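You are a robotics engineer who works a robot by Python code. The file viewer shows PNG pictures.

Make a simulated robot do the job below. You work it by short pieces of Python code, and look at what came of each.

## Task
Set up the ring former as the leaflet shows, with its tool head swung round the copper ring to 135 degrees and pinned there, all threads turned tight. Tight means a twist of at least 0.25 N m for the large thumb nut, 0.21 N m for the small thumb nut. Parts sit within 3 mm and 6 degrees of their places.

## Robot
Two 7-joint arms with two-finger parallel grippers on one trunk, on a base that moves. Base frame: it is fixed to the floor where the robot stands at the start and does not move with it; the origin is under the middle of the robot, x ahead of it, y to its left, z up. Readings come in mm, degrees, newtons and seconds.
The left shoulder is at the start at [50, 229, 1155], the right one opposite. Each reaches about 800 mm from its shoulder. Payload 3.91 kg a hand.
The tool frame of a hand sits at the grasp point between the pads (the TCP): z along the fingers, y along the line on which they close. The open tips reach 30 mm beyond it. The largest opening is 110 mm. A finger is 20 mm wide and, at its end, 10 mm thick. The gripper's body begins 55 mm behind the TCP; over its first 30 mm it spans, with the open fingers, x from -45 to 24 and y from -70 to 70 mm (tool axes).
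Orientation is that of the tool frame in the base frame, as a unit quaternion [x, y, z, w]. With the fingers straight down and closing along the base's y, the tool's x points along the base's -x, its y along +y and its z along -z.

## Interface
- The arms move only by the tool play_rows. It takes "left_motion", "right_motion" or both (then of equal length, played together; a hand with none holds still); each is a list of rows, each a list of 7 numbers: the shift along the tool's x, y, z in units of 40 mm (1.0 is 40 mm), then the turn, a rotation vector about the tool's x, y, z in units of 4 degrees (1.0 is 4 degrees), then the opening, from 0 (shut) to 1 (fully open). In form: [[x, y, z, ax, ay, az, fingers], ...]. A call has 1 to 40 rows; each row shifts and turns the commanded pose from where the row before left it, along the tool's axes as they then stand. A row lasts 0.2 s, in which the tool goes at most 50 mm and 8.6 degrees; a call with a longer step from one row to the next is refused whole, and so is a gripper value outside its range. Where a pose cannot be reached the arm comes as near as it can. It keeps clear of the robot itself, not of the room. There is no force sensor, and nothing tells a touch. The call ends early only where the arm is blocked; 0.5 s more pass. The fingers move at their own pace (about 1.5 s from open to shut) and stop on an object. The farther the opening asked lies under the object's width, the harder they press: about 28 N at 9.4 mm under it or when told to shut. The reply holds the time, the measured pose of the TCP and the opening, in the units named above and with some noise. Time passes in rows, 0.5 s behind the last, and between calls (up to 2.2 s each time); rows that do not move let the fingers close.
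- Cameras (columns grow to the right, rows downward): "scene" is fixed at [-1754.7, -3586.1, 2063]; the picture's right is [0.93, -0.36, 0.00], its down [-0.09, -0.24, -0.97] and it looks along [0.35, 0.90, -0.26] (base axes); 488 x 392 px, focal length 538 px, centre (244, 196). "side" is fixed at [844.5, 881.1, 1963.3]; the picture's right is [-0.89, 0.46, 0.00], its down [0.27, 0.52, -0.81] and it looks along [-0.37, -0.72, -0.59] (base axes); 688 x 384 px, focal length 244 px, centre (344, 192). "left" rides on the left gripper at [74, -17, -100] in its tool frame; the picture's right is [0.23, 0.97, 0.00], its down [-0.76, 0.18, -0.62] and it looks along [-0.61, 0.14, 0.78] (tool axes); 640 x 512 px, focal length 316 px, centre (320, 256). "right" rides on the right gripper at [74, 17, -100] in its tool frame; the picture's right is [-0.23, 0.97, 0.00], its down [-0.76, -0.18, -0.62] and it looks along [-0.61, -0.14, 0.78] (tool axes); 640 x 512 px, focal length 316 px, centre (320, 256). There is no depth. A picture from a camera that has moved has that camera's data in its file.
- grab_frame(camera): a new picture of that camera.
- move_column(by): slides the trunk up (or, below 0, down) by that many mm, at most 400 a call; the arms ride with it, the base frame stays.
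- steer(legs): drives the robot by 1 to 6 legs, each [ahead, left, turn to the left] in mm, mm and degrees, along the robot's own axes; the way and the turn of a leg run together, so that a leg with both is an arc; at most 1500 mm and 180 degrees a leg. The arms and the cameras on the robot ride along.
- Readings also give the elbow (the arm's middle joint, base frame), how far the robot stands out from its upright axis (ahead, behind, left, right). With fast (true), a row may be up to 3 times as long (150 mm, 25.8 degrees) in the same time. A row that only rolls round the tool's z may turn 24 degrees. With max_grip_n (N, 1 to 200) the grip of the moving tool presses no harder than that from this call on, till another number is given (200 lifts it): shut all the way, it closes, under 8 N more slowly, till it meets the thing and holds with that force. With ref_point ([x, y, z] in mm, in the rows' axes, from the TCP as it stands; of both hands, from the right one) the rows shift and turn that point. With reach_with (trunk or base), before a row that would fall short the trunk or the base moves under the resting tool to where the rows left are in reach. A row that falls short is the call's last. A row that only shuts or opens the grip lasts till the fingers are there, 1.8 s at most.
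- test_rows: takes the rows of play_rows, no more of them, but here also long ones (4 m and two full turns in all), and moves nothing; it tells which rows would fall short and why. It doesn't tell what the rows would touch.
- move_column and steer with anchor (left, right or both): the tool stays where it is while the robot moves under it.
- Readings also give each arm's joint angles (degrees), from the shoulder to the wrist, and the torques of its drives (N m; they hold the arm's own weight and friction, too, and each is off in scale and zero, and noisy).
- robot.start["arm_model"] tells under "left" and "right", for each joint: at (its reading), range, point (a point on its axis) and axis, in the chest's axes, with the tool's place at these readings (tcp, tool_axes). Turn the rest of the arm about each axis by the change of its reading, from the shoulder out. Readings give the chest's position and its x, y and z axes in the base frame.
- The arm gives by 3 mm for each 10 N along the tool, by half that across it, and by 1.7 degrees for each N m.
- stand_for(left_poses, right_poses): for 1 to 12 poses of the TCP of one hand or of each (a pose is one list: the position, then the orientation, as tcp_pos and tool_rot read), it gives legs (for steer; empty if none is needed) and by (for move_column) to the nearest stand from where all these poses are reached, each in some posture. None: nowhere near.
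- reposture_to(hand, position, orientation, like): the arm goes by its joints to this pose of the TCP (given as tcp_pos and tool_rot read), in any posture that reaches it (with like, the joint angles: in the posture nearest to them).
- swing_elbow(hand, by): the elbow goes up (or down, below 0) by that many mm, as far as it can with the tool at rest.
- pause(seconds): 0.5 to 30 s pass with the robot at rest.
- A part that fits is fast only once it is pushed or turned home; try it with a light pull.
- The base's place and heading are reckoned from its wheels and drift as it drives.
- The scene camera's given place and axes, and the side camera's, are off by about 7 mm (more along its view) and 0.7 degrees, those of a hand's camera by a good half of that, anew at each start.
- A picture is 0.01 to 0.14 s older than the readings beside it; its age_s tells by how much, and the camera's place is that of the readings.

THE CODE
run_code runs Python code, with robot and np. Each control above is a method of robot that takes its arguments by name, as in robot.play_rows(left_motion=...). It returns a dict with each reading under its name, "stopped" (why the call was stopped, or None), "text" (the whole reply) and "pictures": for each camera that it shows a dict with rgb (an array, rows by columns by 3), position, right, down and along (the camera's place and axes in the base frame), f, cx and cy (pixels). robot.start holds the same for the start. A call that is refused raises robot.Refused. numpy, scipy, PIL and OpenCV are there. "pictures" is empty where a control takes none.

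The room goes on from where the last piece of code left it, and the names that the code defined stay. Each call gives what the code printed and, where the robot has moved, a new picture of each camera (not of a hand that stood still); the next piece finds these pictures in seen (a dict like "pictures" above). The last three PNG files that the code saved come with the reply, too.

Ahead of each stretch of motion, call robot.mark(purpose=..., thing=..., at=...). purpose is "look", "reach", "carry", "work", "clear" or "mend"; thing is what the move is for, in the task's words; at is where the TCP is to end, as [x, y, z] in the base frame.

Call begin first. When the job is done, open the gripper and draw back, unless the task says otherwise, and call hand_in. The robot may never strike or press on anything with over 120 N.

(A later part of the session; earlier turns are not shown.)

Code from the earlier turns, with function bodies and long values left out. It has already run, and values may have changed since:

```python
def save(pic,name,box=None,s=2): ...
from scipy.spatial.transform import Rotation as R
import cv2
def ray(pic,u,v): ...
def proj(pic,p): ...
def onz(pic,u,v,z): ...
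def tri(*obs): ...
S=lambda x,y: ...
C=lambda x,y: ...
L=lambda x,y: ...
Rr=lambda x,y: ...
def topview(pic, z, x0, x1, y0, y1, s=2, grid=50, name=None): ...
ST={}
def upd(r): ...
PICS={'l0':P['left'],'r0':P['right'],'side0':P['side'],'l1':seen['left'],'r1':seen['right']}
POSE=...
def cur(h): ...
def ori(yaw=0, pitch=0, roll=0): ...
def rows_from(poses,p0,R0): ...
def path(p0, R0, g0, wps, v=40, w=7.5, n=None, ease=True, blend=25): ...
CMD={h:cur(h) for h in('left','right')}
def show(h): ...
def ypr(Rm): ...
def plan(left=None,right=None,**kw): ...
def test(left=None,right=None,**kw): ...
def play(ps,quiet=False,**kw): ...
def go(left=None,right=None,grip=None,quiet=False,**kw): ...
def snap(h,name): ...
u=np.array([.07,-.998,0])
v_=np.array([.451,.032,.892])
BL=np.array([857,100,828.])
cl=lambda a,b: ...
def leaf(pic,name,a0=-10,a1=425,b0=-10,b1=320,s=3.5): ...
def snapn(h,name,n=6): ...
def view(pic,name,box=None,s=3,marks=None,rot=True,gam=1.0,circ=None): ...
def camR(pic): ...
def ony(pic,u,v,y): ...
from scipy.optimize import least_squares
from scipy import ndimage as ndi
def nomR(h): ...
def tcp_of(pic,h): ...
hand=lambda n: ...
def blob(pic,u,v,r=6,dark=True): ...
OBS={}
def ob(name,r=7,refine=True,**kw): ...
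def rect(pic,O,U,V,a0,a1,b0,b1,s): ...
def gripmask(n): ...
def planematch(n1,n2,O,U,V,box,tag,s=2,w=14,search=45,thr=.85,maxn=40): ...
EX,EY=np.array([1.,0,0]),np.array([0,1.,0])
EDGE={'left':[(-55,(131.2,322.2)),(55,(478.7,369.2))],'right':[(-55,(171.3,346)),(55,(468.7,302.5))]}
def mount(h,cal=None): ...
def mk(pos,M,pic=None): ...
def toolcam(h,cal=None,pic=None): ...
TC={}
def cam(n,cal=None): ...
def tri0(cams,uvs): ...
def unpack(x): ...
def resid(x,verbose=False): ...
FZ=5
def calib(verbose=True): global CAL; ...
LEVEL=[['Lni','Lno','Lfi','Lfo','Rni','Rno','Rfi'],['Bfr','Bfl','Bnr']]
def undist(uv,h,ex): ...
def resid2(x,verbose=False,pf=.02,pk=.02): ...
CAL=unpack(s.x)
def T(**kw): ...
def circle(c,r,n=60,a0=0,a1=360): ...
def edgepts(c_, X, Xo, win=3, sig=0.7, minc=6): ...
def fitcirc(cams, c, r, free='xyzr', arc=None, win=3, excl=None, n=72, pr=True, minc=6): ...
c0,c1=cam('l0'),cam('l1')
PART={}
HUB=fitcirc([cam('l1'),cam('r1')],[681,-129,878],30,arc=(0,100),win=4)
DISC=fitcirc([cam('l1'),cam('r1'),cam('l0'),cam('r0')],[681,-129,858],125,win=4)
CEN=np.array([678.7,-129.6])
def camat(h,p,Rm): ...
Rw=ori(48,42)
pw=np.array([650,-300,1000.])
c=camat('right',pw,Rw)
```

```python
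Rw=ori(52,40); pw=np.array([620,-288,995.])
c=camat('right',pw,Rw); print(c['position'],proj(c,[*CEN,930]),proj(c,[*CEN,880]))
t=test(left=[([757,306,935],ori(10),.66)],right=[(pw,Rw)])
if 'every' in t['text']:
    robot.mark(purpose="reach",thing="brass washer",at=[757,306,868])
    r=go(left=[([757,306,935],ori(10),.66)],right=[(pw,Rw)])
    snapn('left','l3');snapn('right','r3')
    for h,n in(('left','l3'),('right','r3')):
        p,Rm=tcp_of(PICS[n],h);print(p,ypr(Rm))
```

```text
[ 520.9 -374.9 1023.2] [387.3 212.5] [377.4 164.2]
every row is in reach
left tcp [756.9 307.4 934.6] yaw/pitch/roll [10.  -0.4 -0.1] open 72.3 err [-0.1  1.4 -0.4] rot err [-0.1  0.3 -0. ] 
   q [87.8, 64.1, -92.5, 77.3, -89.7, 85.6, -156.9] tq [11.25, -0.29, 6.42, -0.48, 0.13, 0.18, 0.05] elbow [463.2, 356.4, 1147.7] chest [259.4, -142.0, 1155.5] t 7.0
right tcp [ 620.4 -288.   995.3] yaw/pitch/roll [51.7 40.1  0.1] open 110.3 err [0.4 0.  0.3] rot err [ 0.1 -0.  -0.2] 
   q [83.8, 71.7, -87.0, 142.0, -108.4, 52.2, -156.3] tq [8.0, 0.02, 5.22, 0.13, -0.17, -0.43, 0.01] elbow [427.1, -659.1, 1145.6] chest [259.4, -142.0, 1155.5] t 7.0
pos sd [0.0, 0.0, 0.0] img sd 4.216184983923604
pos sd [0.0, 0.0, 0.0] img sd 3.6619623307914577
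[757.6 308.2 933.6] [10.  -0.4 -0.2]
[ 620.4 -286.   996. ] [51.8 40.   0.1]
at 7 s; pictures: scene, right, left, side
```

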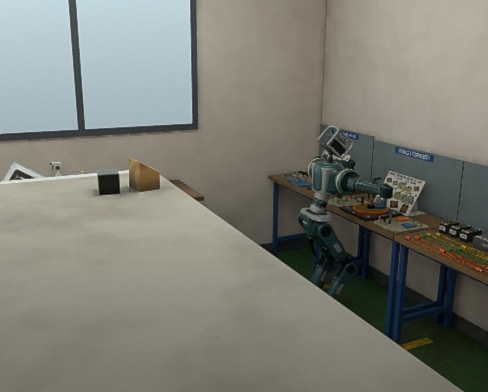

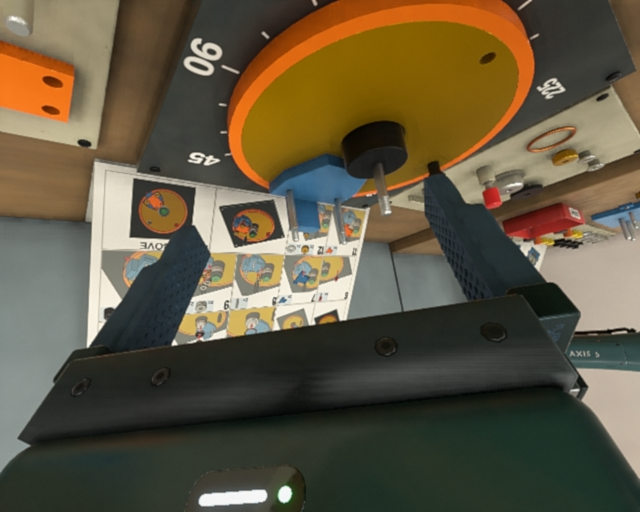

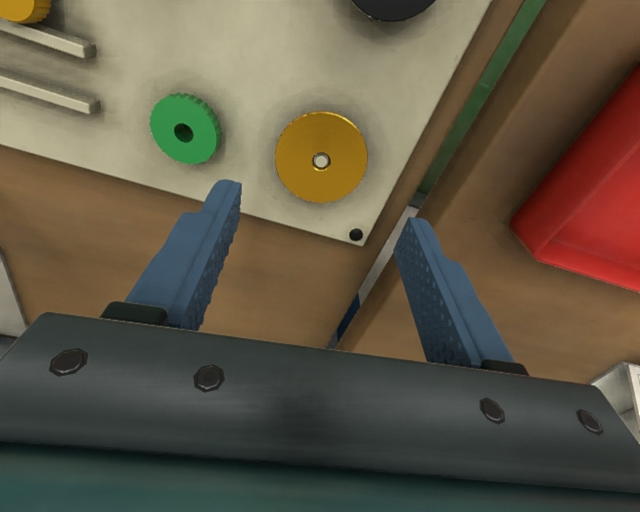

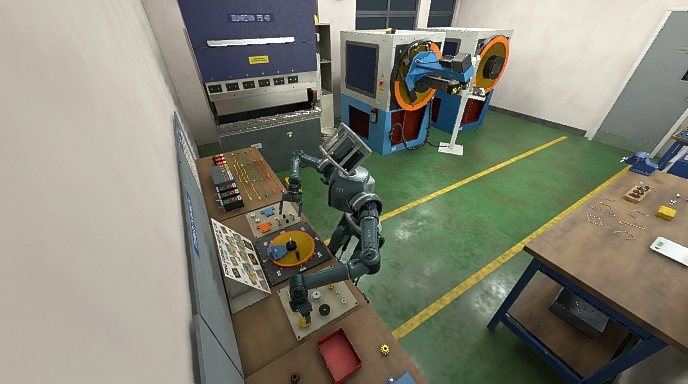

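```python
np.set_printoptions(precision=2,suppress=True,linewidth=160)
for i in range(3):
    r=upd(robot.pause(seconds=.5))
    for h in('left','right'):
        pic=robot.grab_frame(camera=h)['pictures'][h]; p,Rm=tcp_of(pic,h); print(h,p,ypr(Rm),'| read',cur(h)[0],ypr(cur(h)[1]),ST[h+'_opening'],ST[h+'_joint angles'])
snapn('left','l3');snapn('right','r3')
view(PICS['l3'],'a.png',(140,80,460,280),5,gam=.8)
view(PICS['r3'],'b.png',(260,100,460,260),7,gam=.7)
view(PICS['r3'],'c.png',(440,60,640,230),7,gam=.8)
```

```text
left [757.76 307.93 933.66] [10.01 -0.39 -0.15] | read [757.  307.2 934.6] [ 9.98 -0.35 -0.08] 72.3 [87.8, 64.1, -92.5, 77.3, -89.7, 85.5, -156.8]
right [ 620.61 -286.06  996.08] [51.75 40.02  0.07] | read [ 620.6 -288.1  995.4] [51.74 40.08  0.07] 110.3 [83.8, 71.7, -87.0, 142.0, -108.4, 52.2, -156.3]
left [757.79 307.83 933.68] [10.01 -0.37 -0.15] | read [757.1 307.2 934.7] [ 9.98 -0.35 -0.08] 72.3 [87.8, 64.1, -92.5, 77.3, -89.7, 85.5, -156.8]
right [ 620.6  -286.04  996.09] [51.76 40.02  0.07] | read [ 620.6 -288.   995.4] [51.74 40.08  0.07] 110.3 [83.8, 71.7, -87.0, 142.0, -108.4, 52.2, -156.3]
left [757.79 307.93 933.78] [10.02 -0.37 -0.15] | read [757.1 307.2 934.7] [ 9.98 -0.35 -0.08] 72.3 [87.8, 64.1, -92.5, 77.3, -89.7, 85.5, -156.8]
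right [ 620.6  -286.04  996.08] [51.76 40.02  0.07] | read [ 620.5 -288.   995.3] [51.74 40.08  0.07] 110.3 [83.8, 71.7, -87.0, 142.0, -108.4, 52.2, -156.3]
pos sd [0.0, 0.0, 0.0] img sd 5.0855403245019755
pos sd [0.0, 0.0, 0.0] img sd 3.004040641138649
at 9 s; pictures: scene, side, a.png, b.png, c.png
```

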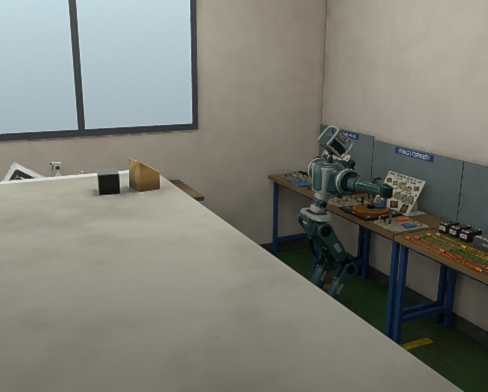

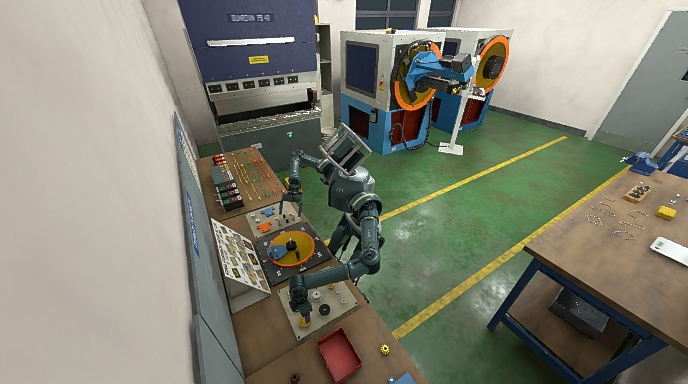

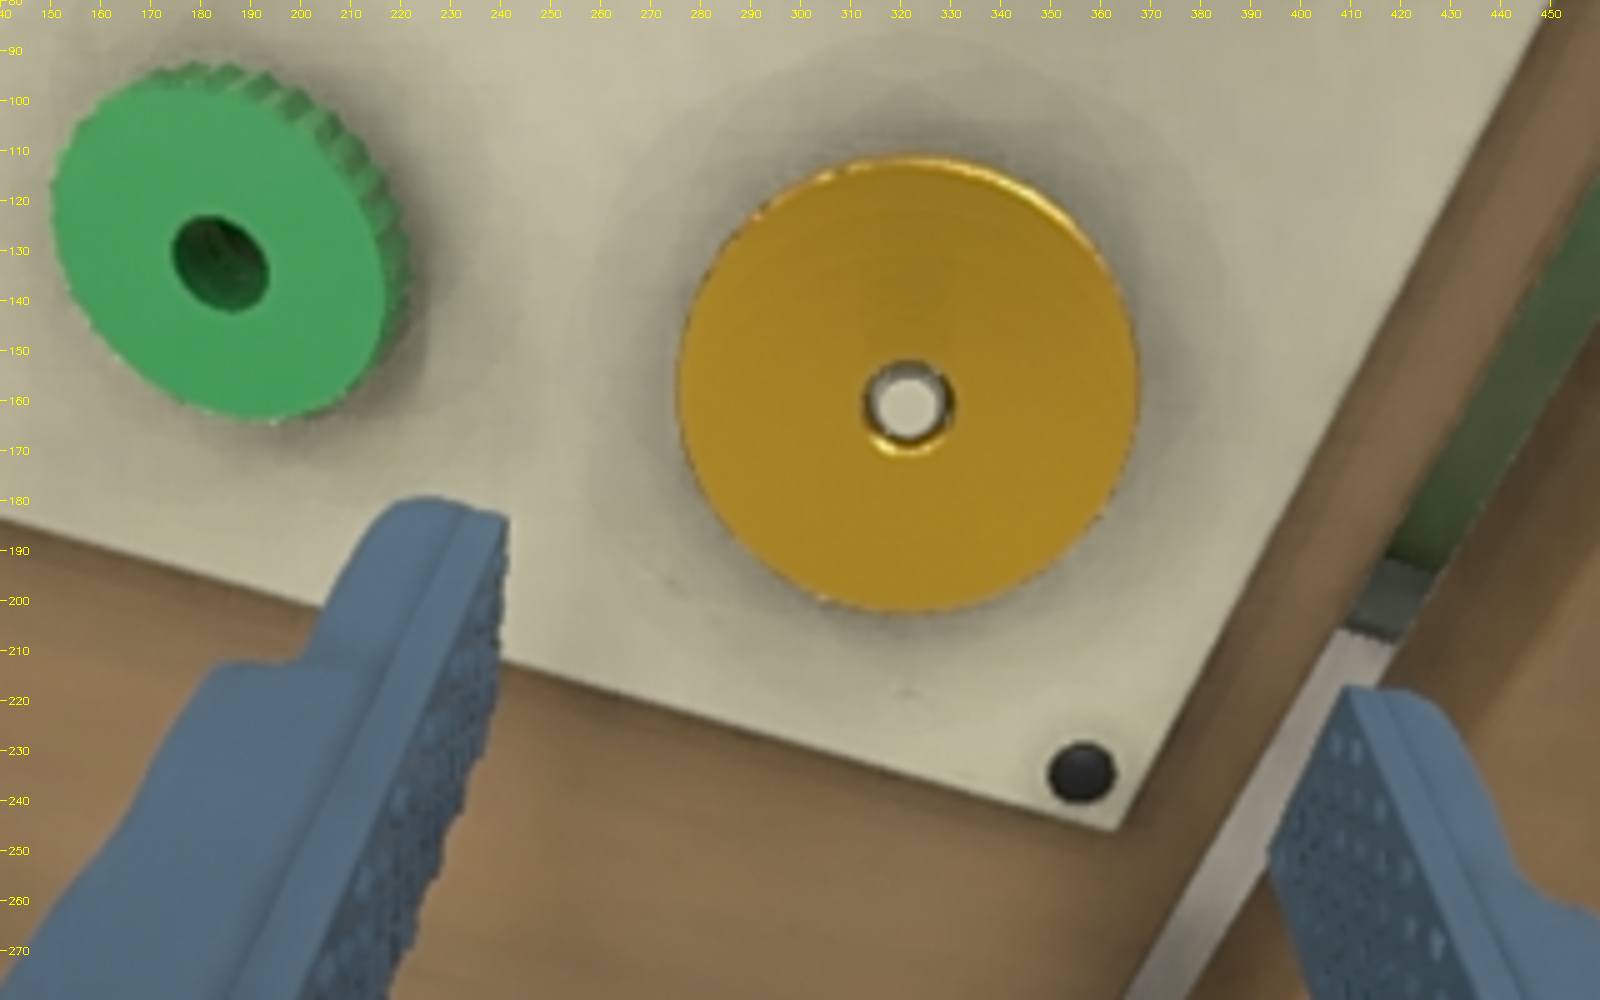

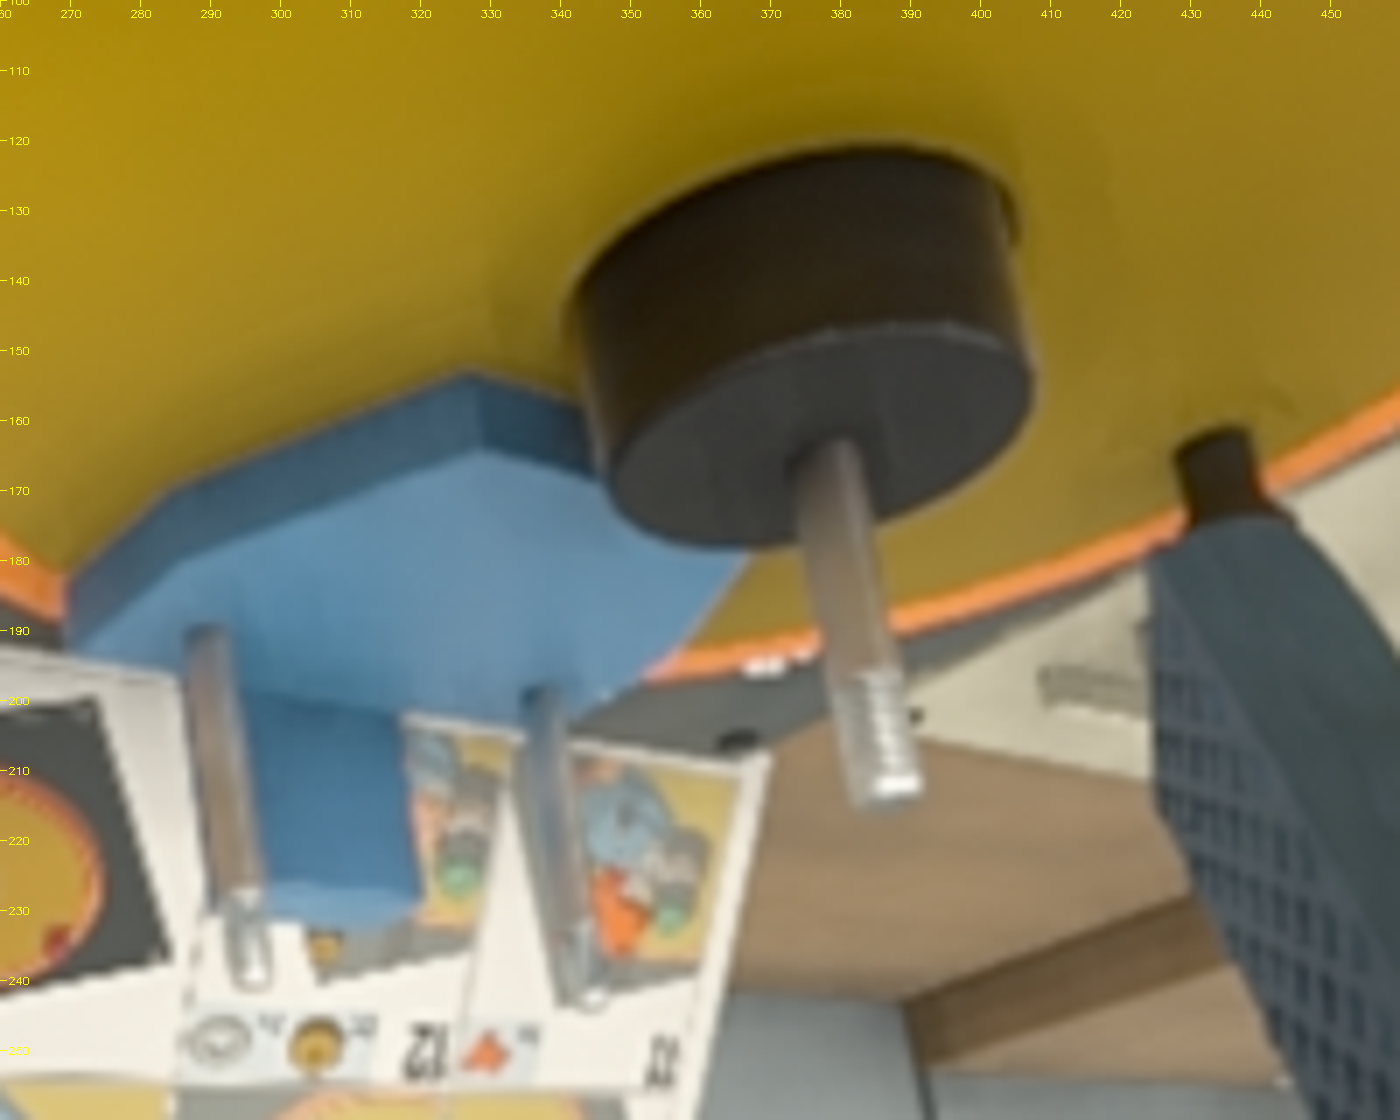

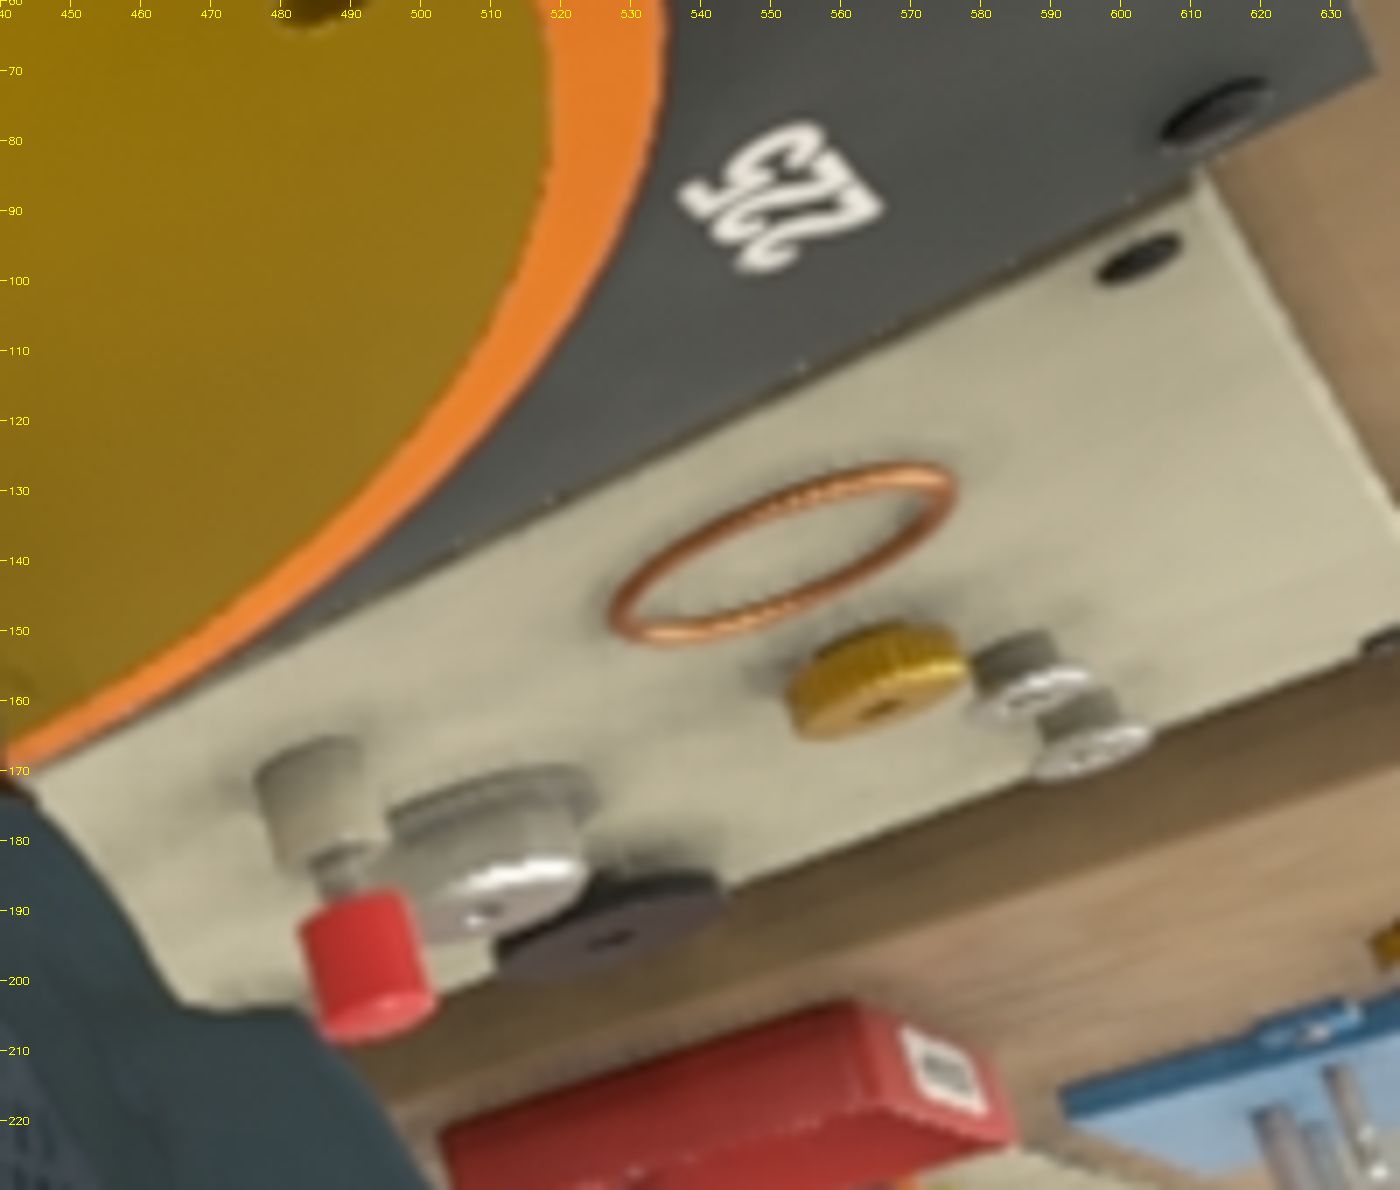

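```python
ob('Lfo',r=10,l3=(356.3,234.5))
ob('hole',r=13,r3=(488,58.5)); ob('Lni',r=9,r3=(602.5,97)); ob('Rfi',r=9,r3=(84.5,143)); ob('Bfr',r=7,r3=(155,168.5)); ob('Bfl',refine=False,r3=(365.5,205.8))
ob('brassh',refine=False,l0=(348.3,303),l1=(477.6,208.5),l3=(321.8,161.3))
ob('greenh',r=7,l0=(308.5,302.5),l1=(428,207)); ob('greenh',r=14,l3=(184,132.5))
ob('studtop',refine=False,l1=(160.6,105.8),r1=(458.4,165.8),r3=(386.7,212.9))
ob('nutAh',refine=False,l0=(315,219.5),l1=(475.3,63.6),r3=(566,161))
for a,b in[('r3','r2'),('r3','l2')]: print(planematch(a,b,BL,u,v_,(-10,425,-10,320),'leaf',thr=.8))
for a,b in[('r3','r1'),('r3','l1'),('r1','l1'),('r0','r1'),('l0','l1'),('l0','r0')]: print(a,b,planematch(a,b,np.array([0,0,838.]),EX,EY,(505,850,-310,50),'base',thr=.85,w=22,search=12,maxn=14))
FO={'left':[(110,(10,-1),(194.5,173.8)),(110,(-10,-1),(195.5,212.8)),(110,(10,1),(447.8,225)),(110,(-10,1),(430,256.2)),(72.3,(10,-1),(241.4,183.4)),(72.3,(10,1),(409,217.4)),(72.3,(-10,1),(393.6,250.2))],
    'right':[(110.3,(10,-1),(194.3,225.2)),(110.3,(-10,-1),(210.5,254.3)),(110.3,(10,1),(424.2,178)),(110.3,(-10,1),(425.3,215.3))]}
DP={}
ALPHA=0.
def cam(n,cal=None,dp=None):
    cal=cal or CAL; h=hand(n)
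    key=(n,tuple(PICS[n]['position']))
    if key not in TC: p,Rm=tcp_of(PICS[n],h); TC[key]=(p,Rm.as_matrix())
    p,Rm=TC[key]
    p=p+ALPHA*(POSE[n][0]-p)+(dp if dp is not None else DP).get(n,0)
    if n in('l0','r0'):
        Z=R.from_euler('z',cal['odo'][2],degrees=True).as_matrix(); p=Z@p+np.r_[cal['odo'][:2],0]; Rm=Z@Rm
    mp,mR=mount(h,cal); return mk(p+Rm@mp,Rm@mR,PICS[n])
PT={}
def resid3(x,names,sp,verbose=False):
    cal=unpack(x); dp={n:x[18+3*i:21+3*i] for i,n in enumerate(names)}
    cams={n:cam(n,cal,dp) for n in set(k for o in OBS.values() for k in o)}; res=[]
    for name,o in OBS.items():
        if len(o)<2: continue
        p=tri0([cams[n] for n in o],list(o.values())); PT[name]=p; e=np.concatenate([proj(cams[n],p)-uv for n,uv in o.items()]); res.append(e/(.3 if '_' in name else .25))
        if verbose and '_' not in name: print(name,p,dict(zip(o,e.reshape(-1,2).round(1).tolist())))
    for g in LEVEL:
        z=np.array([PT[k][2] for k in g]); res.append((z-z.mean())/.5)
    w,hy,z=cal['fing']
    for h in FO:
        c=toolcam(h,cal); E=[]
        for op,(a,b),uv in FO[h]:
            e=proj(c,[a*w/10,b*(op/2+hy-55),z])-uv; res.append(e/.5);E.append(e.round(1).tolist())
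        if verbose: print(h,E)
        for y,uv in EDGE[h]:
            a,b=proj(c,[-w,y*hy/55,z]),proj(c,[-w,y*hy/55,-30]); t=(b-a)/np.linalg.norm(b-a); res.append([np.cross(t,np.array(uv)-a)/.7])
        res.append(cal[h]/[4,4,10,.5,.5,.5])
    res.append(cal['odo']/[10,10,1]); res.append((cal['fing']-[10,55,30])/[1,1.5,FZ]); res.append(x[18:]/sp)
    return np.concatenate(res)
def calib(sp=None,verbose=True,keep=True):
    global CAL,DP
    names=sorted(set(k for o in OBS.values() for k in o)) if sp else []
    x0=np.r_[np.concatenate([CAL[k] for k in('left','right','odo','fing')]),np.zeros(3*len(names))]
    s=least_squares(resid3,x0,loss='soft_l1',args=(names,sp or 1),x_scale='jac',max_nfev=25)
    sd=np.sqrt(np.diag(np.linalg.inv(s.jac.T@s.jac))); resid3(s.x,names,sp or 1,verbose)
    print('cost',s.cost,len(s.fun),unpack(s.x),'\n sd',sd[:18])
    for i,n in enumerate(names): print(n,s.x[18+3*i:21+3*i],'read-cam',POSE[n][0]-tcp_of(PICS[n],hand(n))[0])
    if keep: CAL=unpack(s.x); DP={n:s.x[18+3*i:21+3*i] for i,n in enumerate(names)}
for ALPHA in(1,.5,0.): print('alpha',ALPHA);calib(verbose=ALPHA==0)
calib(sp=.7,keep=False)
```

```text
moved Lni r3 (602.5, 97) [600.5  93.7]
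moved Rfi r3 (84.5, 143) [ 84.4 147.6]
36
28
r3 r1 0
r3 l1 0
r1 l1 3
r0 r1 1
l0 l1 7
l0 r0 6
alpha 1
cost 104.37042445309513 984 {'left': array([-1.1 , -4.61,  7.38,  0.26, -0.22,  0.45]), 'right': array([ 5.51, -3.7 , -5.45,  0.02,  0.15, -0.23]), 'odo': array([ 8.1 , -4.46,  0.09]), 'fing': array([ 9.51, 55.75, 30.13])} 
 sd [0.11 0.37 0.19 0.03 0.03 0.03 0.15 0.37 0.13 0.03 0.02 0.02 0.23 0.49 0.04 0.1  0.18 0.59]
alpha 0.5
cost 104.45388584865199 984 {'left': array([-0.86, -3.96,  6.43,  0.31, -0.32,  0.54]), 'right': array([ 5.76, -3.99, -7.06,  0.03,  0.04, -0.15]), 'odo': array([ 7.72, -3.09,  0.11]), 'fing': array([ 9.54, 56.09, 29.81])} 
 sd [0.11 0.36 0.18 0.03 0.02 0.03 0.14 0.38 0.13 0.03 0.02 0.02 0.21 0.45 0.03 0.12 0.17 0.58]
alpha 0.0
Lni [520.72  81.23 824.95] {'l0': [0.7, -0.4], 'r0': [-1.2, 0.2], 'r3': [-0.2, 1.0]}
Lno [503.88 336.31 828.92] {'l0': [0.0, 0.0], 'l1': [-0.1, -0.1]}
Lfi [819.62  99.94 829.08] {'l0': [0.1, -0.0], 'l1': [-0.1, -0.0], 'r1': [0.2, 0.0]}
Lfo [803.28 354.92 828.45] {'l0': [0.1, -0.0], 'l1': [0.1, -0.2], 'l3': [-0.1, 0.1]}
Rni [ 547.99 -358.52  828.54] {'r0': [-0.2, -0.0], 'r1': [0.1, 0.0]}
Rno [ 564.02 -611.96  830.13] {'r0': [-0.2, 0.0], 'r1': [0.2, 0.0]}
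Rfi [ 846.74 -339.18  832.06] {'r1': [-0.0, 0.7], 'l1': [-1.5, 0.3], 'r3': [0.9, -0.9]}
Bfr [ 849.49 -279.42  839.4 ] {'l1': [0.1, 0.0], 'r1': [0.1, -0.2], 'r3': [-0.2, 0.1]}
Bfl [828.48  40.45 840.78] {'l1': [-0.1, -0.2], 'r1': [0.4, -0.1], 'l0': [0.1, 0.0], 'r3': [-0.2, 0.0]}
Bnr [ 530.29 -299.53  838.14] {'r0': [-0.0, -0.0], 'r1': [0.0, 0.0]}
hole [ 566.61 -137.01  857.28] {'l0': [0.5, -0.1], 'r0': [-0.4, 0.1], 'r1': [0.1, -0.0], 'r3': [0.0, 0.1]}
brassh [755.65 306.64 841.7 ] {'l0': [-0.0, 0.1], 'l1': [0.1, -0.4], 'l3': [-0.0, 0.1]}
greenh [768.7  228.21 845.06] {'l0': [-0.1, -0.0], 'l1': [0.2, -0.4], 'l3': [-0.0, 0.2]}
studtop [ 678.58 -129.97  931.68] {'l1': [-0.5, -0.2], 'r1': [0.4, 0.7], 'r3': [0.2, -0.4]}
nutAh [578.42 201.63 844.09] {'l0': [0.1, 0.0], 'l1': [0.0, -0.2], 'r3': [-0.2, 0.1]}
left [[-0.2, 0.1], [-0.1, 0.3], [-0.1, -1.4], [0.2, -0.7], [-0.7, -0.4], [0.0, -1.4], [0.5, -1.3]]
right [[0.9, 3.8], [1.1, 3.3], [-0.1, 3.9], [-0.1, 1.6]]
cost 146.0138435113766 984 {'left': array([-0.59, -3.14,  5.5 ,  0.39, -0.43,  0.65]), 'right': array([ 5.91, -4.77, -8.63, -0.01, -0.05, -0.06]), 'odo': array([ 7.42, -1.46,  0.11]), 'fing': array([ 9.46, 56.33, 29.28])} 
 sd [0.12 0.36 0.2  0.03 0.02 0.03 0.19 0.41 0.13 0.03 0.02 0.02 0.21 0.44 0.03 0.15 0.2  0.64]
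Lni [521.21  79.88 825.49] {'l0': [0.4, -0.3], 'r0': [-0.8, -0.0], 'r3': [-0.3, 0.8]}
Lno [502.91 334.6  830.16] {'l0': [-0.0, -0.0], 'l1': [0.0, 0.1]}
Lfi [819.28  99.84 830.18] {'l0': [0.0, -0.1], 'l1': [-0.1, 0.0], 'r1': [0.1, -0.0]}
Lfo [802.29 354.42 829.77] {'l0': [0.0, 0.0], 'l1': [-0.0, 0.0], 'l3': [0.0, -0.0]}
Rni [ 549.53 -359.01  830.04] {'r0': [0.1, 0.0], 'r1': [-0.1, -0.0]}
Rno [ 566.53 -612.45  831.11] {'r0': [-0.1, 0.0], 'r1': [0.1, 0.0]}
Rfi [ 847.5  -338.44  833.91] {'r1': [-0.0, 0.7], 'l1': [-1.7, 0.4], 'r3': [1.0, -1.0]}
Bfr [ 850.05 -278.81  841.17] {'l1': [-0.0, 0.1], 'r1': [0.1, -0.2], 'r3': [-0.1, 0.1]}
Bfl [828.4   40.44 841.79] {'l1': [-0.0, -0.1], 'r1': [0.3, -0.1], 'l0': [-0.0, 0.0], 'r3': [-0.2, 0.0]}
Bnr [ 531.64 -300.16  839.81] {'r0': [0.2, 0.0], 'r1': [-0.2, -0.1]}
hole [ 567.39 -137.69  858.54] {'l0': [0.0, 0.1], 'r0': [0.1, 0.1], 'r1': [-0.1, -0.1], 'r3': [-0.0, -0.0]}
brassh [755.32 306.34 842.34] {'l0': [-0.1, 0.1], 'l1': [-0.1, -0.0], 'l3': [0.0, -0.0]}
greenh [768.76 228.2  845.3 ] {'l0': [-0.1, -0.1], 'l1': [0.1, -0.1], 'l3': [-0.0, 0.1]}
studtop [ 678.92 -130.28  932.99] {'l1': [-0.4, -0.0], 'r1': [0.3, 0.4], 'r3': [0.2, -0.3]}
nutAh [578.1  200.62 844.55] {'l0': [0.0, -0.1], 'l1': [-0.1, 0.1], 'r3': [0.1, 0.0]}
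left [[0.2, 0.3], [0.1, 1.0], [-0.1, -0.5], [-0.2, 0.4], [-0.2, -0.0], [-0.0, -0.6], [0.1, -0.2]]
right [[-0.1, 0.1], [0.3, 0.4], [0.1, 0.3], [-0.1, -1.1]]
cost 81.74786989439362 1008 {'left': array([-0.99, -3.49,  5.38,  0.29, -0.28,  0.49]), 'right': array([ 5.86, -2.87, -7.87,  0.04,  0.04, -0.22]), 'odo': array([ 7.39, -3.12,  0.09]), 'fing': array([ 9.58, 56.15, 28.83])} 
 sd [0.19 0.81 0.83 0.07 0.06 0.05 0.2  0.81 0.81 0.06 0.06 0.05 0.87 0.94 0.04 0.11 0.35 1.38]
l0 [-0.21  0.13 -0.12] read-cam [-0.09  0.08 -1.26]
l1 [-0.34 -1.    0.44] read-cam [-0.24 -1.75  1.01]
l2 [0.48 0.33 0.55] read-cam [-0.54 -0.    0.5 ]
l3 [ 0.06 -0.13 -0.16] read-cam [-0.69 -0.73  0.92]
r0 [ 0.24 -0.14 -0.25] read-cam [0.07 1.21 0.17]
r1 [-0.07  0.09  0.37] read-cam [ 0.1  -0.25  0.41]
r2 [-0.34  0.62 -0.31] read-cam [-1.03  0.7  -0.85]
r3 [ 0.2  -0.13 -0.4 ] read-cam [-0.1  -1.96 -0.78]
at 9 s; pictures: none, as the robot has not moved
```

```python
ob('Lni',refine=False,r3=(602.7,96.9)); OBS['Rfi'].pop('r3')
for ALPHA in(1,0.,.5): print('alpha',ALPHA);calib(verbose=False)
ALPHA=.6;calib(sp=.45)
c3=cam('l3')
x=fitcirc([cam('l0'),cam('l1'),c3],PT['brassh'],28,arc=(0,100)); x=fitcirc([c3],x[:3],28,free='xyr',arc=(0,110)); PART['brass']=x
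g=fitcirc([cam('l0'),cam('l1'),c3],PT['greenh'],18.5,arc=(0,100));PART['green']=g
hh=fitcirc([c3],x[:3],5.5,free='xyr',arc=(180,100),win=2)
view(c3,'a.png',(260,95,385,220),9,circ=[circle(x[:3],x[3]),circle(x[:3]-[0,0,4],x[3],30,120,260),circle(hh[:3],hh[3],20)])
```

```text
alpha 1
cost 65.50556981924649 982 {'left': array([-1.14, -4.4 ,  7.36,  0.27, -0.21,  0.45]), 'right': array([ 5.47, -3.41, -5.56,  0.04,  0.15, -0.24]), 'odo': array([ 8.18, -4.23,  0.07]), 'fing': array([ 9.5 , 55.67, 29.76])} 
 sd [0.11 0.34 0.19 0.03 0.02 0.02 0.15 0.35 0.12 0.03 0.02 0.02 0.21 0.46 0.04 0.1  0.17 0.56]
alpha 0.0
cost 111.95679217246295 982 {'left': array([-0.59, -2.85,  5.5 ,  0.41, -0.43,  0.65]), 'right': array([ 5.83, -4.34, -8.76,  0.01, -0.04, -0.07]), 'odo': array([ 7.45, -1.21,  0.09]), 'fing': array([ 9.45, 56.21, 28.83])} 
 sd [0.12 0.34 0.2  0.03 0.02 0.03 0.19 0.4  0.13 0.03 0.02 0.02 0.2  0.44 0.03 0.15 0.2  0.62]
alpha 0.5
cost 67.456609626271 982 {'left': array([-0.87, -3.7 ,  6.42,  0.33, -0.32,  0.54]), 'right': array([ 5.72, -3.64, -7.18,  0.05,  0.05, -0.16]), 'odo': array([ 7.76, -2.84,  0.09]), 'fing': array([ 9.53, 55.99, 29.4 ])} 
 sd [0.11 0.34 0.18 0.03 0.02 0.02 0.14 0.36 0.13 0.03 0.02 0.02 0.2  0.45 0.03 0.12 0.17 0.56]
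Lni [520.02  79.76 828.2 ] {'l0': [0.1, -0.2], 'r0': [-0.0, 0.2], 'r3': [-0.0, 0.0]}
Lno [502.96 334.   829.52] {'l0': [-0.0, -0.0], 'l1': [0.0, 0.0]}
Lfi [819.33  99.77 829.29] {'l0': [0.0, -0.0], 'l1': [-0.0, 0.0], 'r1': [0.1, -0.0]}
Lfo [802.31 354.34 828.82] {'l0': [0.1, 0.0], 'l1': [-0.0, 0.0], 'l3': [-0.0, -0.0]}
Rni [ 550.   -359.17  829.  ] {'r0': [0.0, 0.0], 'r1': [-0.0, -0.0]}
Rno [ 567.18 -612.67  830.  ] {'r0': [-0.1, 0.0], 'r1': [0.1, 0.0]}
Rfi [ 849.07 -338.65  829.17] {'r1': [0.0, -0.0], 'l1': [-0.0, 0.1]}
Bfr [ 850.53 -278.86  840.17] {'l1': [-0.1, 0.2], 'r1': [0.0, -0.1], 'r3': [0.0, -0.0]}
Bfl [828.56  40.41 840.77] {'l1': [0.0, -0.1], 'r1': [0.2, -0.1], 'l0': [-0.0, 0.0], 'r3': [-0.2, 0.0]}
Bnr [ 532.07 -300.31  838.77] {'r0': [0.1, 0.0], 'r1': [-0.1, -0.0]}
hole [ 567.71 -137.7   857.44] {'l0': [-0.0, 0.0], 'r0': [0.0, -0.0], 'r1': [-0.0, -0.1], 'r3': [-0.1, 0.1]}
brassh [755.25 306.1  841.48] {'l0': [-0.0, 0.1], 'l1': [-0.1, -0.1], 'l3': [0.0, -0.0]}
greenh [768.67 227.88 844.6 ] {'l0': [-0.1, -0.0], 'l1': [0.1, -0.1], 'l3': [0.0, 0.1]}
studtop [ 679.22 -130.41  932.09] {'l1': [-0.4, -0.0], 'r1': [0.3, 0.4], 'r3': [0.2, -0.3]}
nutAh [578.17 200.3  843.58] {'l0': [0.0, -0.1], 'l1': [-0.1, 0.1], 'r3': [-0.0, 0.1]}
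left [[0.1, 0.3], [0.0, 1.0], [-0.1, -0.3], [-0.2, 0.5], [-0.0, 0.0], [-0.1, -0.5], [0.0, -0.1]]
right [[-0.1, -0.1], [0.3, 0.2], [0.1, 0.3], [-0.1, -1.1]]
cost 43.96141655349122 1006 {'left': array([-1.11, -3.98,  6.37,  0.28, -0.23,  0.47]), 'right': array([ 5.73, -3.15, -6.96,  0.08,  0.08, -0.25]), 'odo': array([ 7.48, -3.75,  0.08]), 'fing': array([ 9.55, 55.98, 29.42])} 
 sd [0.15 0.59 0.54 0.06 0.05 0.04 0.18 0.59 0.54 0.05 0.05 0.04 0.6  0.74 0.04 0.11 0.28 1.03]
l0 [-0.14  0.18  0.26] read-cam [-0.09  0.08 -1.26]
l1 [-0.23 -0.38 -0.22] read-cam [-0.24 -1.75  1.01]
l2 [ 0.08  0.23 -0.  ] read-cam [-0.54 -0.    0.5 ]
l3 [ 0.02 -0.1  -0.14] read-cam [-0.69 -0.73  0.92]
r0 [ 0.15 -0.19  0.15] read-cam [0.07 1.21 0.17]
r1 [0.15 0.05 0.13] read-cam [ 0.1  -0.25  0.41]
r2 [-0.08  0.01 -0.04] read-cam [-1.03  0.7  -0.85]
r3 [ 0.03  0.15 -0.12] read-cam [-0.1  -1.96 -0.78]
   circle [754.95 305.79 841.88] d 55.86 n 118 in 105 mad 0.16
   circle [754.87 305.81 841.88] d 55.95 n 44 in 39 mad 0.12
   circle [768.78 227.82 843.72] d 36.63 n 120 in 108 mad 0.12
   circle [755.11 305.97 841.88] d 11.30 n 37 in 36 mad 0.10
at 9 s; pictures: a.png
```

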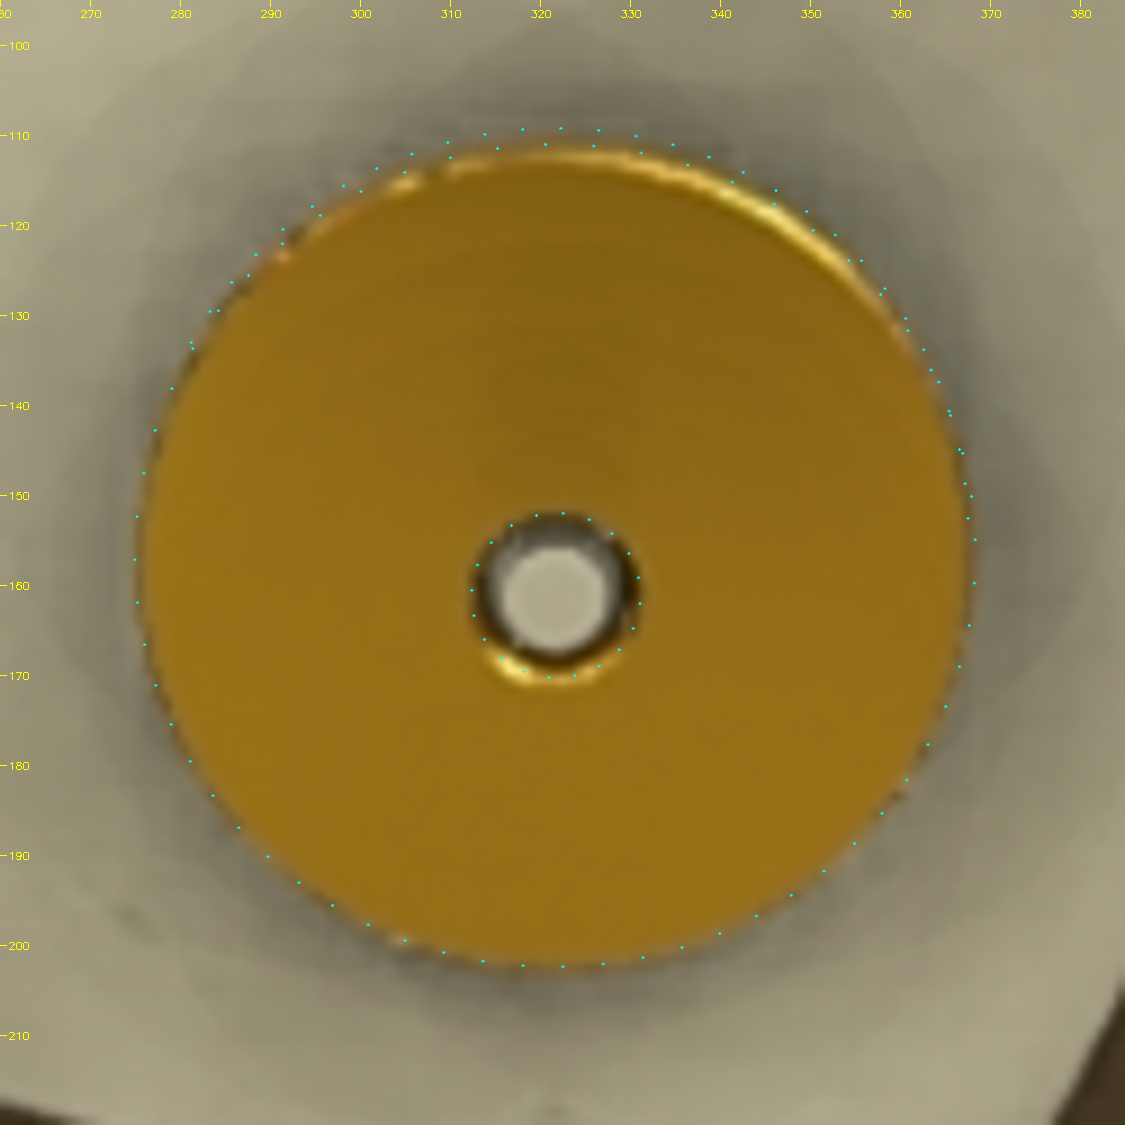

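```python
CNT={'left':3,'right':3}
def look(h,n=4):
    CNT[h]+=1; name=h[0]+str(CNT[h]); ps=[robot.grab_frame(camera=h)['pictures'][h] for i in range(n)]
    pic=dict(ps[0]); pic['rgb']=np.mean([np.asarray(p['rgb'],np.float32) for p in ps],0); PICS[name]=pic; POSE[name]=cur(h); OPEN[name]=ST[h+'_opening']; CMDS[name]=CMD[h]
    p,Rm=tcp(name); print(name,'tcp',p,'ypr',ypr(Rm),'vs cmd',p-CMD[h][0],'open',OPEN[name]); LAST[h]=name
    return name
OPEN={};LAST={'left':'l3','right':'r3'};CMDS={'l3':CMD['left'],'r3':CMD['right']}
def tcp(n):
    p,Rm=tcp_of(PICS[n],hand(n)); return p+ALPHA*(POSE[n][0]-p)+DP.get(n,0),Rm
def corr(h,p,Rm=None,tilt=True):
    # command that should give the true pose (p,Rm), judged from the last picture's error
    n=LAST[h]; pe,Re=tcp(n); pc,Rc=CMDS[n]
    if Rm is None: return np.array(p,float)+pc-pe,CMD[h][1]
    return np.array(p,float)+pc-pe,((Rc*Re.inv())*Rm if tilt else Rm)
def grip(h,g,n=1,force=None):
    return play({h:[(CMD[h][0],CMD[h][1],g)]*n},**({'max_grip_n':force} if force else {}))
def intool(n,p):
    pt,Rm=tcp(n); return Rm.inv().apply(np.array(p)-pt)
r=go(left=[corr('left',[754.9,305.9,865.5],ori(10))],v=25)
n=look('left')
x=fitcirc([cam(n)],PART['brass'][:3],28,free='xyz',arc=(0,60));print(intool(n,x[:3]))
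x=fitcirc([cam(n)],PART['brass'][:3],28,free='xy',arc=(0,60));print(intool(n,x[:3]))
view(cam(n),'a.png',(200,130,440,300),6,circ=[circle(PART['brass'][:3],28),circle(PART['brass'][:3],5.6,20)])
```

```text
left tcp [755.9 306.1 865.6] yaw/pitch/roll [ 9.87  0.34 -0.03] open 72.3 err [ 1.4   1.59 -0.71] rot err [-0.19 -0.   -0.11] 
   q [80.1, 62.9, -94.0, 75.9, -91.5, 76.1, -156.6] tq [11.57, 1.35, 6.3, -0.24, 0.1, 0.07, 0.02] elbow [465.1, 352.6, 1123.5] chest [259.5, -142.1, 1155.5] t 9.7
l4 tcp [755.71 306.55 865.48] ypr [9.99 0.44 0.07] vs cmd [ 1.21  2.04 -0.83] open 72.3
   circle [756.37 306.58 840.8 ] d 56.00 n 24 in 23 mad 0.14
[-0.46 -0.12 24.68]
   circle [755.47 306.1  841.88] d 56.00 n 24 in 21 mad 0.14
[ 0.5  -0.43 23.59]
at 10 s; pictures: scene, left, side, a.png
```

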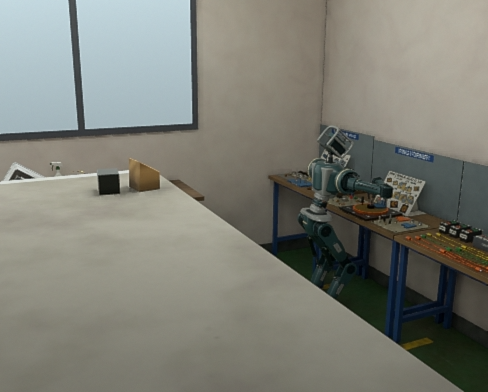

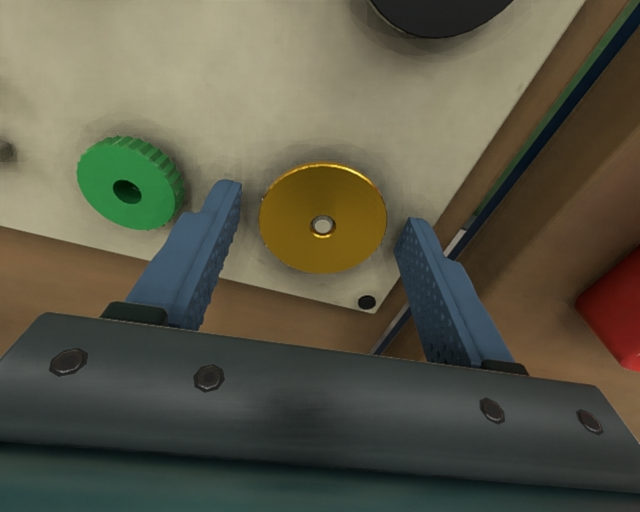

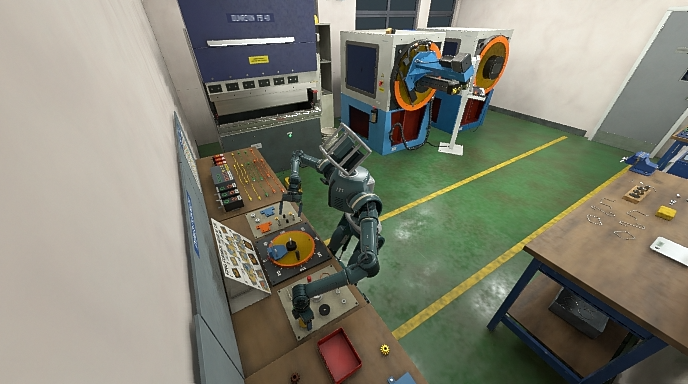

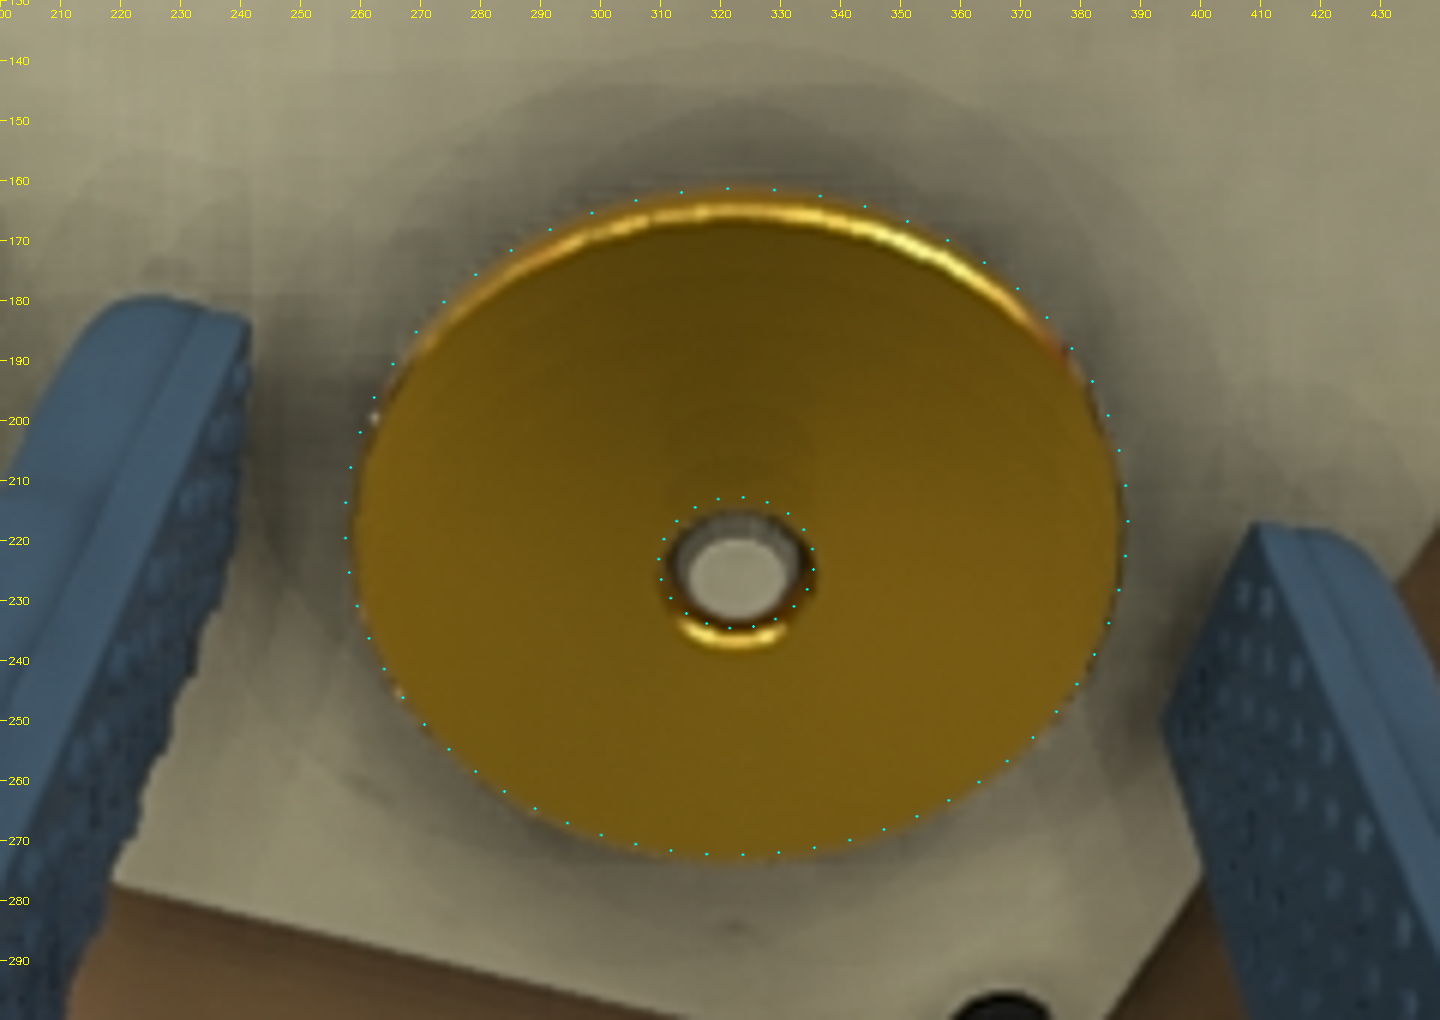

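```python
def corr(h,p,Rm=None,tilt=False):
    n=LAST[h]; pe,Re=tcp(n); pc,Rc=CMDS[n]
    if Rm is None: return np.array(p,float)+pc-pe,CMD[h][1]
    return np.array(p,float)+pc-pe,((Rc*Re.inv())*Rm if tilt else Rm)
r=grip('left',0)
n=look('left')
if 50<ST['left_opening']<58:
    robot.mark(purpose="carry",thing="brass washer",at=[679,-130,915])
    p=CMD['left'][0]
    r=go(left=[(p+[0,0,25],ori(10)),(p+[-5,-25,100],ori(8)),([700,60,1000],ori(-8)),([679,-105,995],ori(-20)),([679,-130,978],ori(-20))])
    n=look('left');m=look('right')
    view(cam(n),'a.png',(200,110,440,300),6);view(cam(m),'b.png',(290,130,470,290),7,gam=.7)
```

```text
left tcp [755.8 306.  865.6] yaw/pitch/roll [ 9.87  0.34 -0.03] open 55.1 err [ 1.3   1.49 -0.71] rot err [-0.19 -0.   -0.11] 
   q [80.1, 62.9, -94.0, 75.9, -91.5, 76.1, -156.6] tq [11.63, 1.58, 6.27, -0.59, 0.04, 0.1, 0.04] elbow [465.1, 352.6, 1123.5] chest [259.4, -142.1, 1155.5] t 10.8
l5 tcp [755.63 306.47 865.48] ypr [9.97 0.46 0.05] vs cmd [ 1.12  1.96 -0.82] open 55.1
left tcp [ 678.9 -130.1  977.1] yaw/pitch/roll [-19.92   0.11   0.02] open 55.1 err [-0.1 -0.1 -0.9] rot err [-0.02 -0.11  0.08] 
   q [92.2, 17.7, -90.6, 98.5, -88.0, 89.8, -119.1] tq [13.38, 0.04, 7.13, -0.9, 0.03, 0.05, 0.04] elbow [608.7, 163.2, 1169.1] chest [260.1, -142.0, 1155.4] t 14.3
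l6 tcp [ 679.11 -130.46  977.19] ypr [-19.92   0.09   0.06] vs cmd [ 0.11 -0.46 -0.81] open 55.1
r4 tcp [ 620.6  -287.08  995.71] ypr [51.78 40.01  0.06] vs cmd [0.6  0.92 0.71] open 110.3
at 14 s; pictures: scene, left, side, a.png, b.png
```

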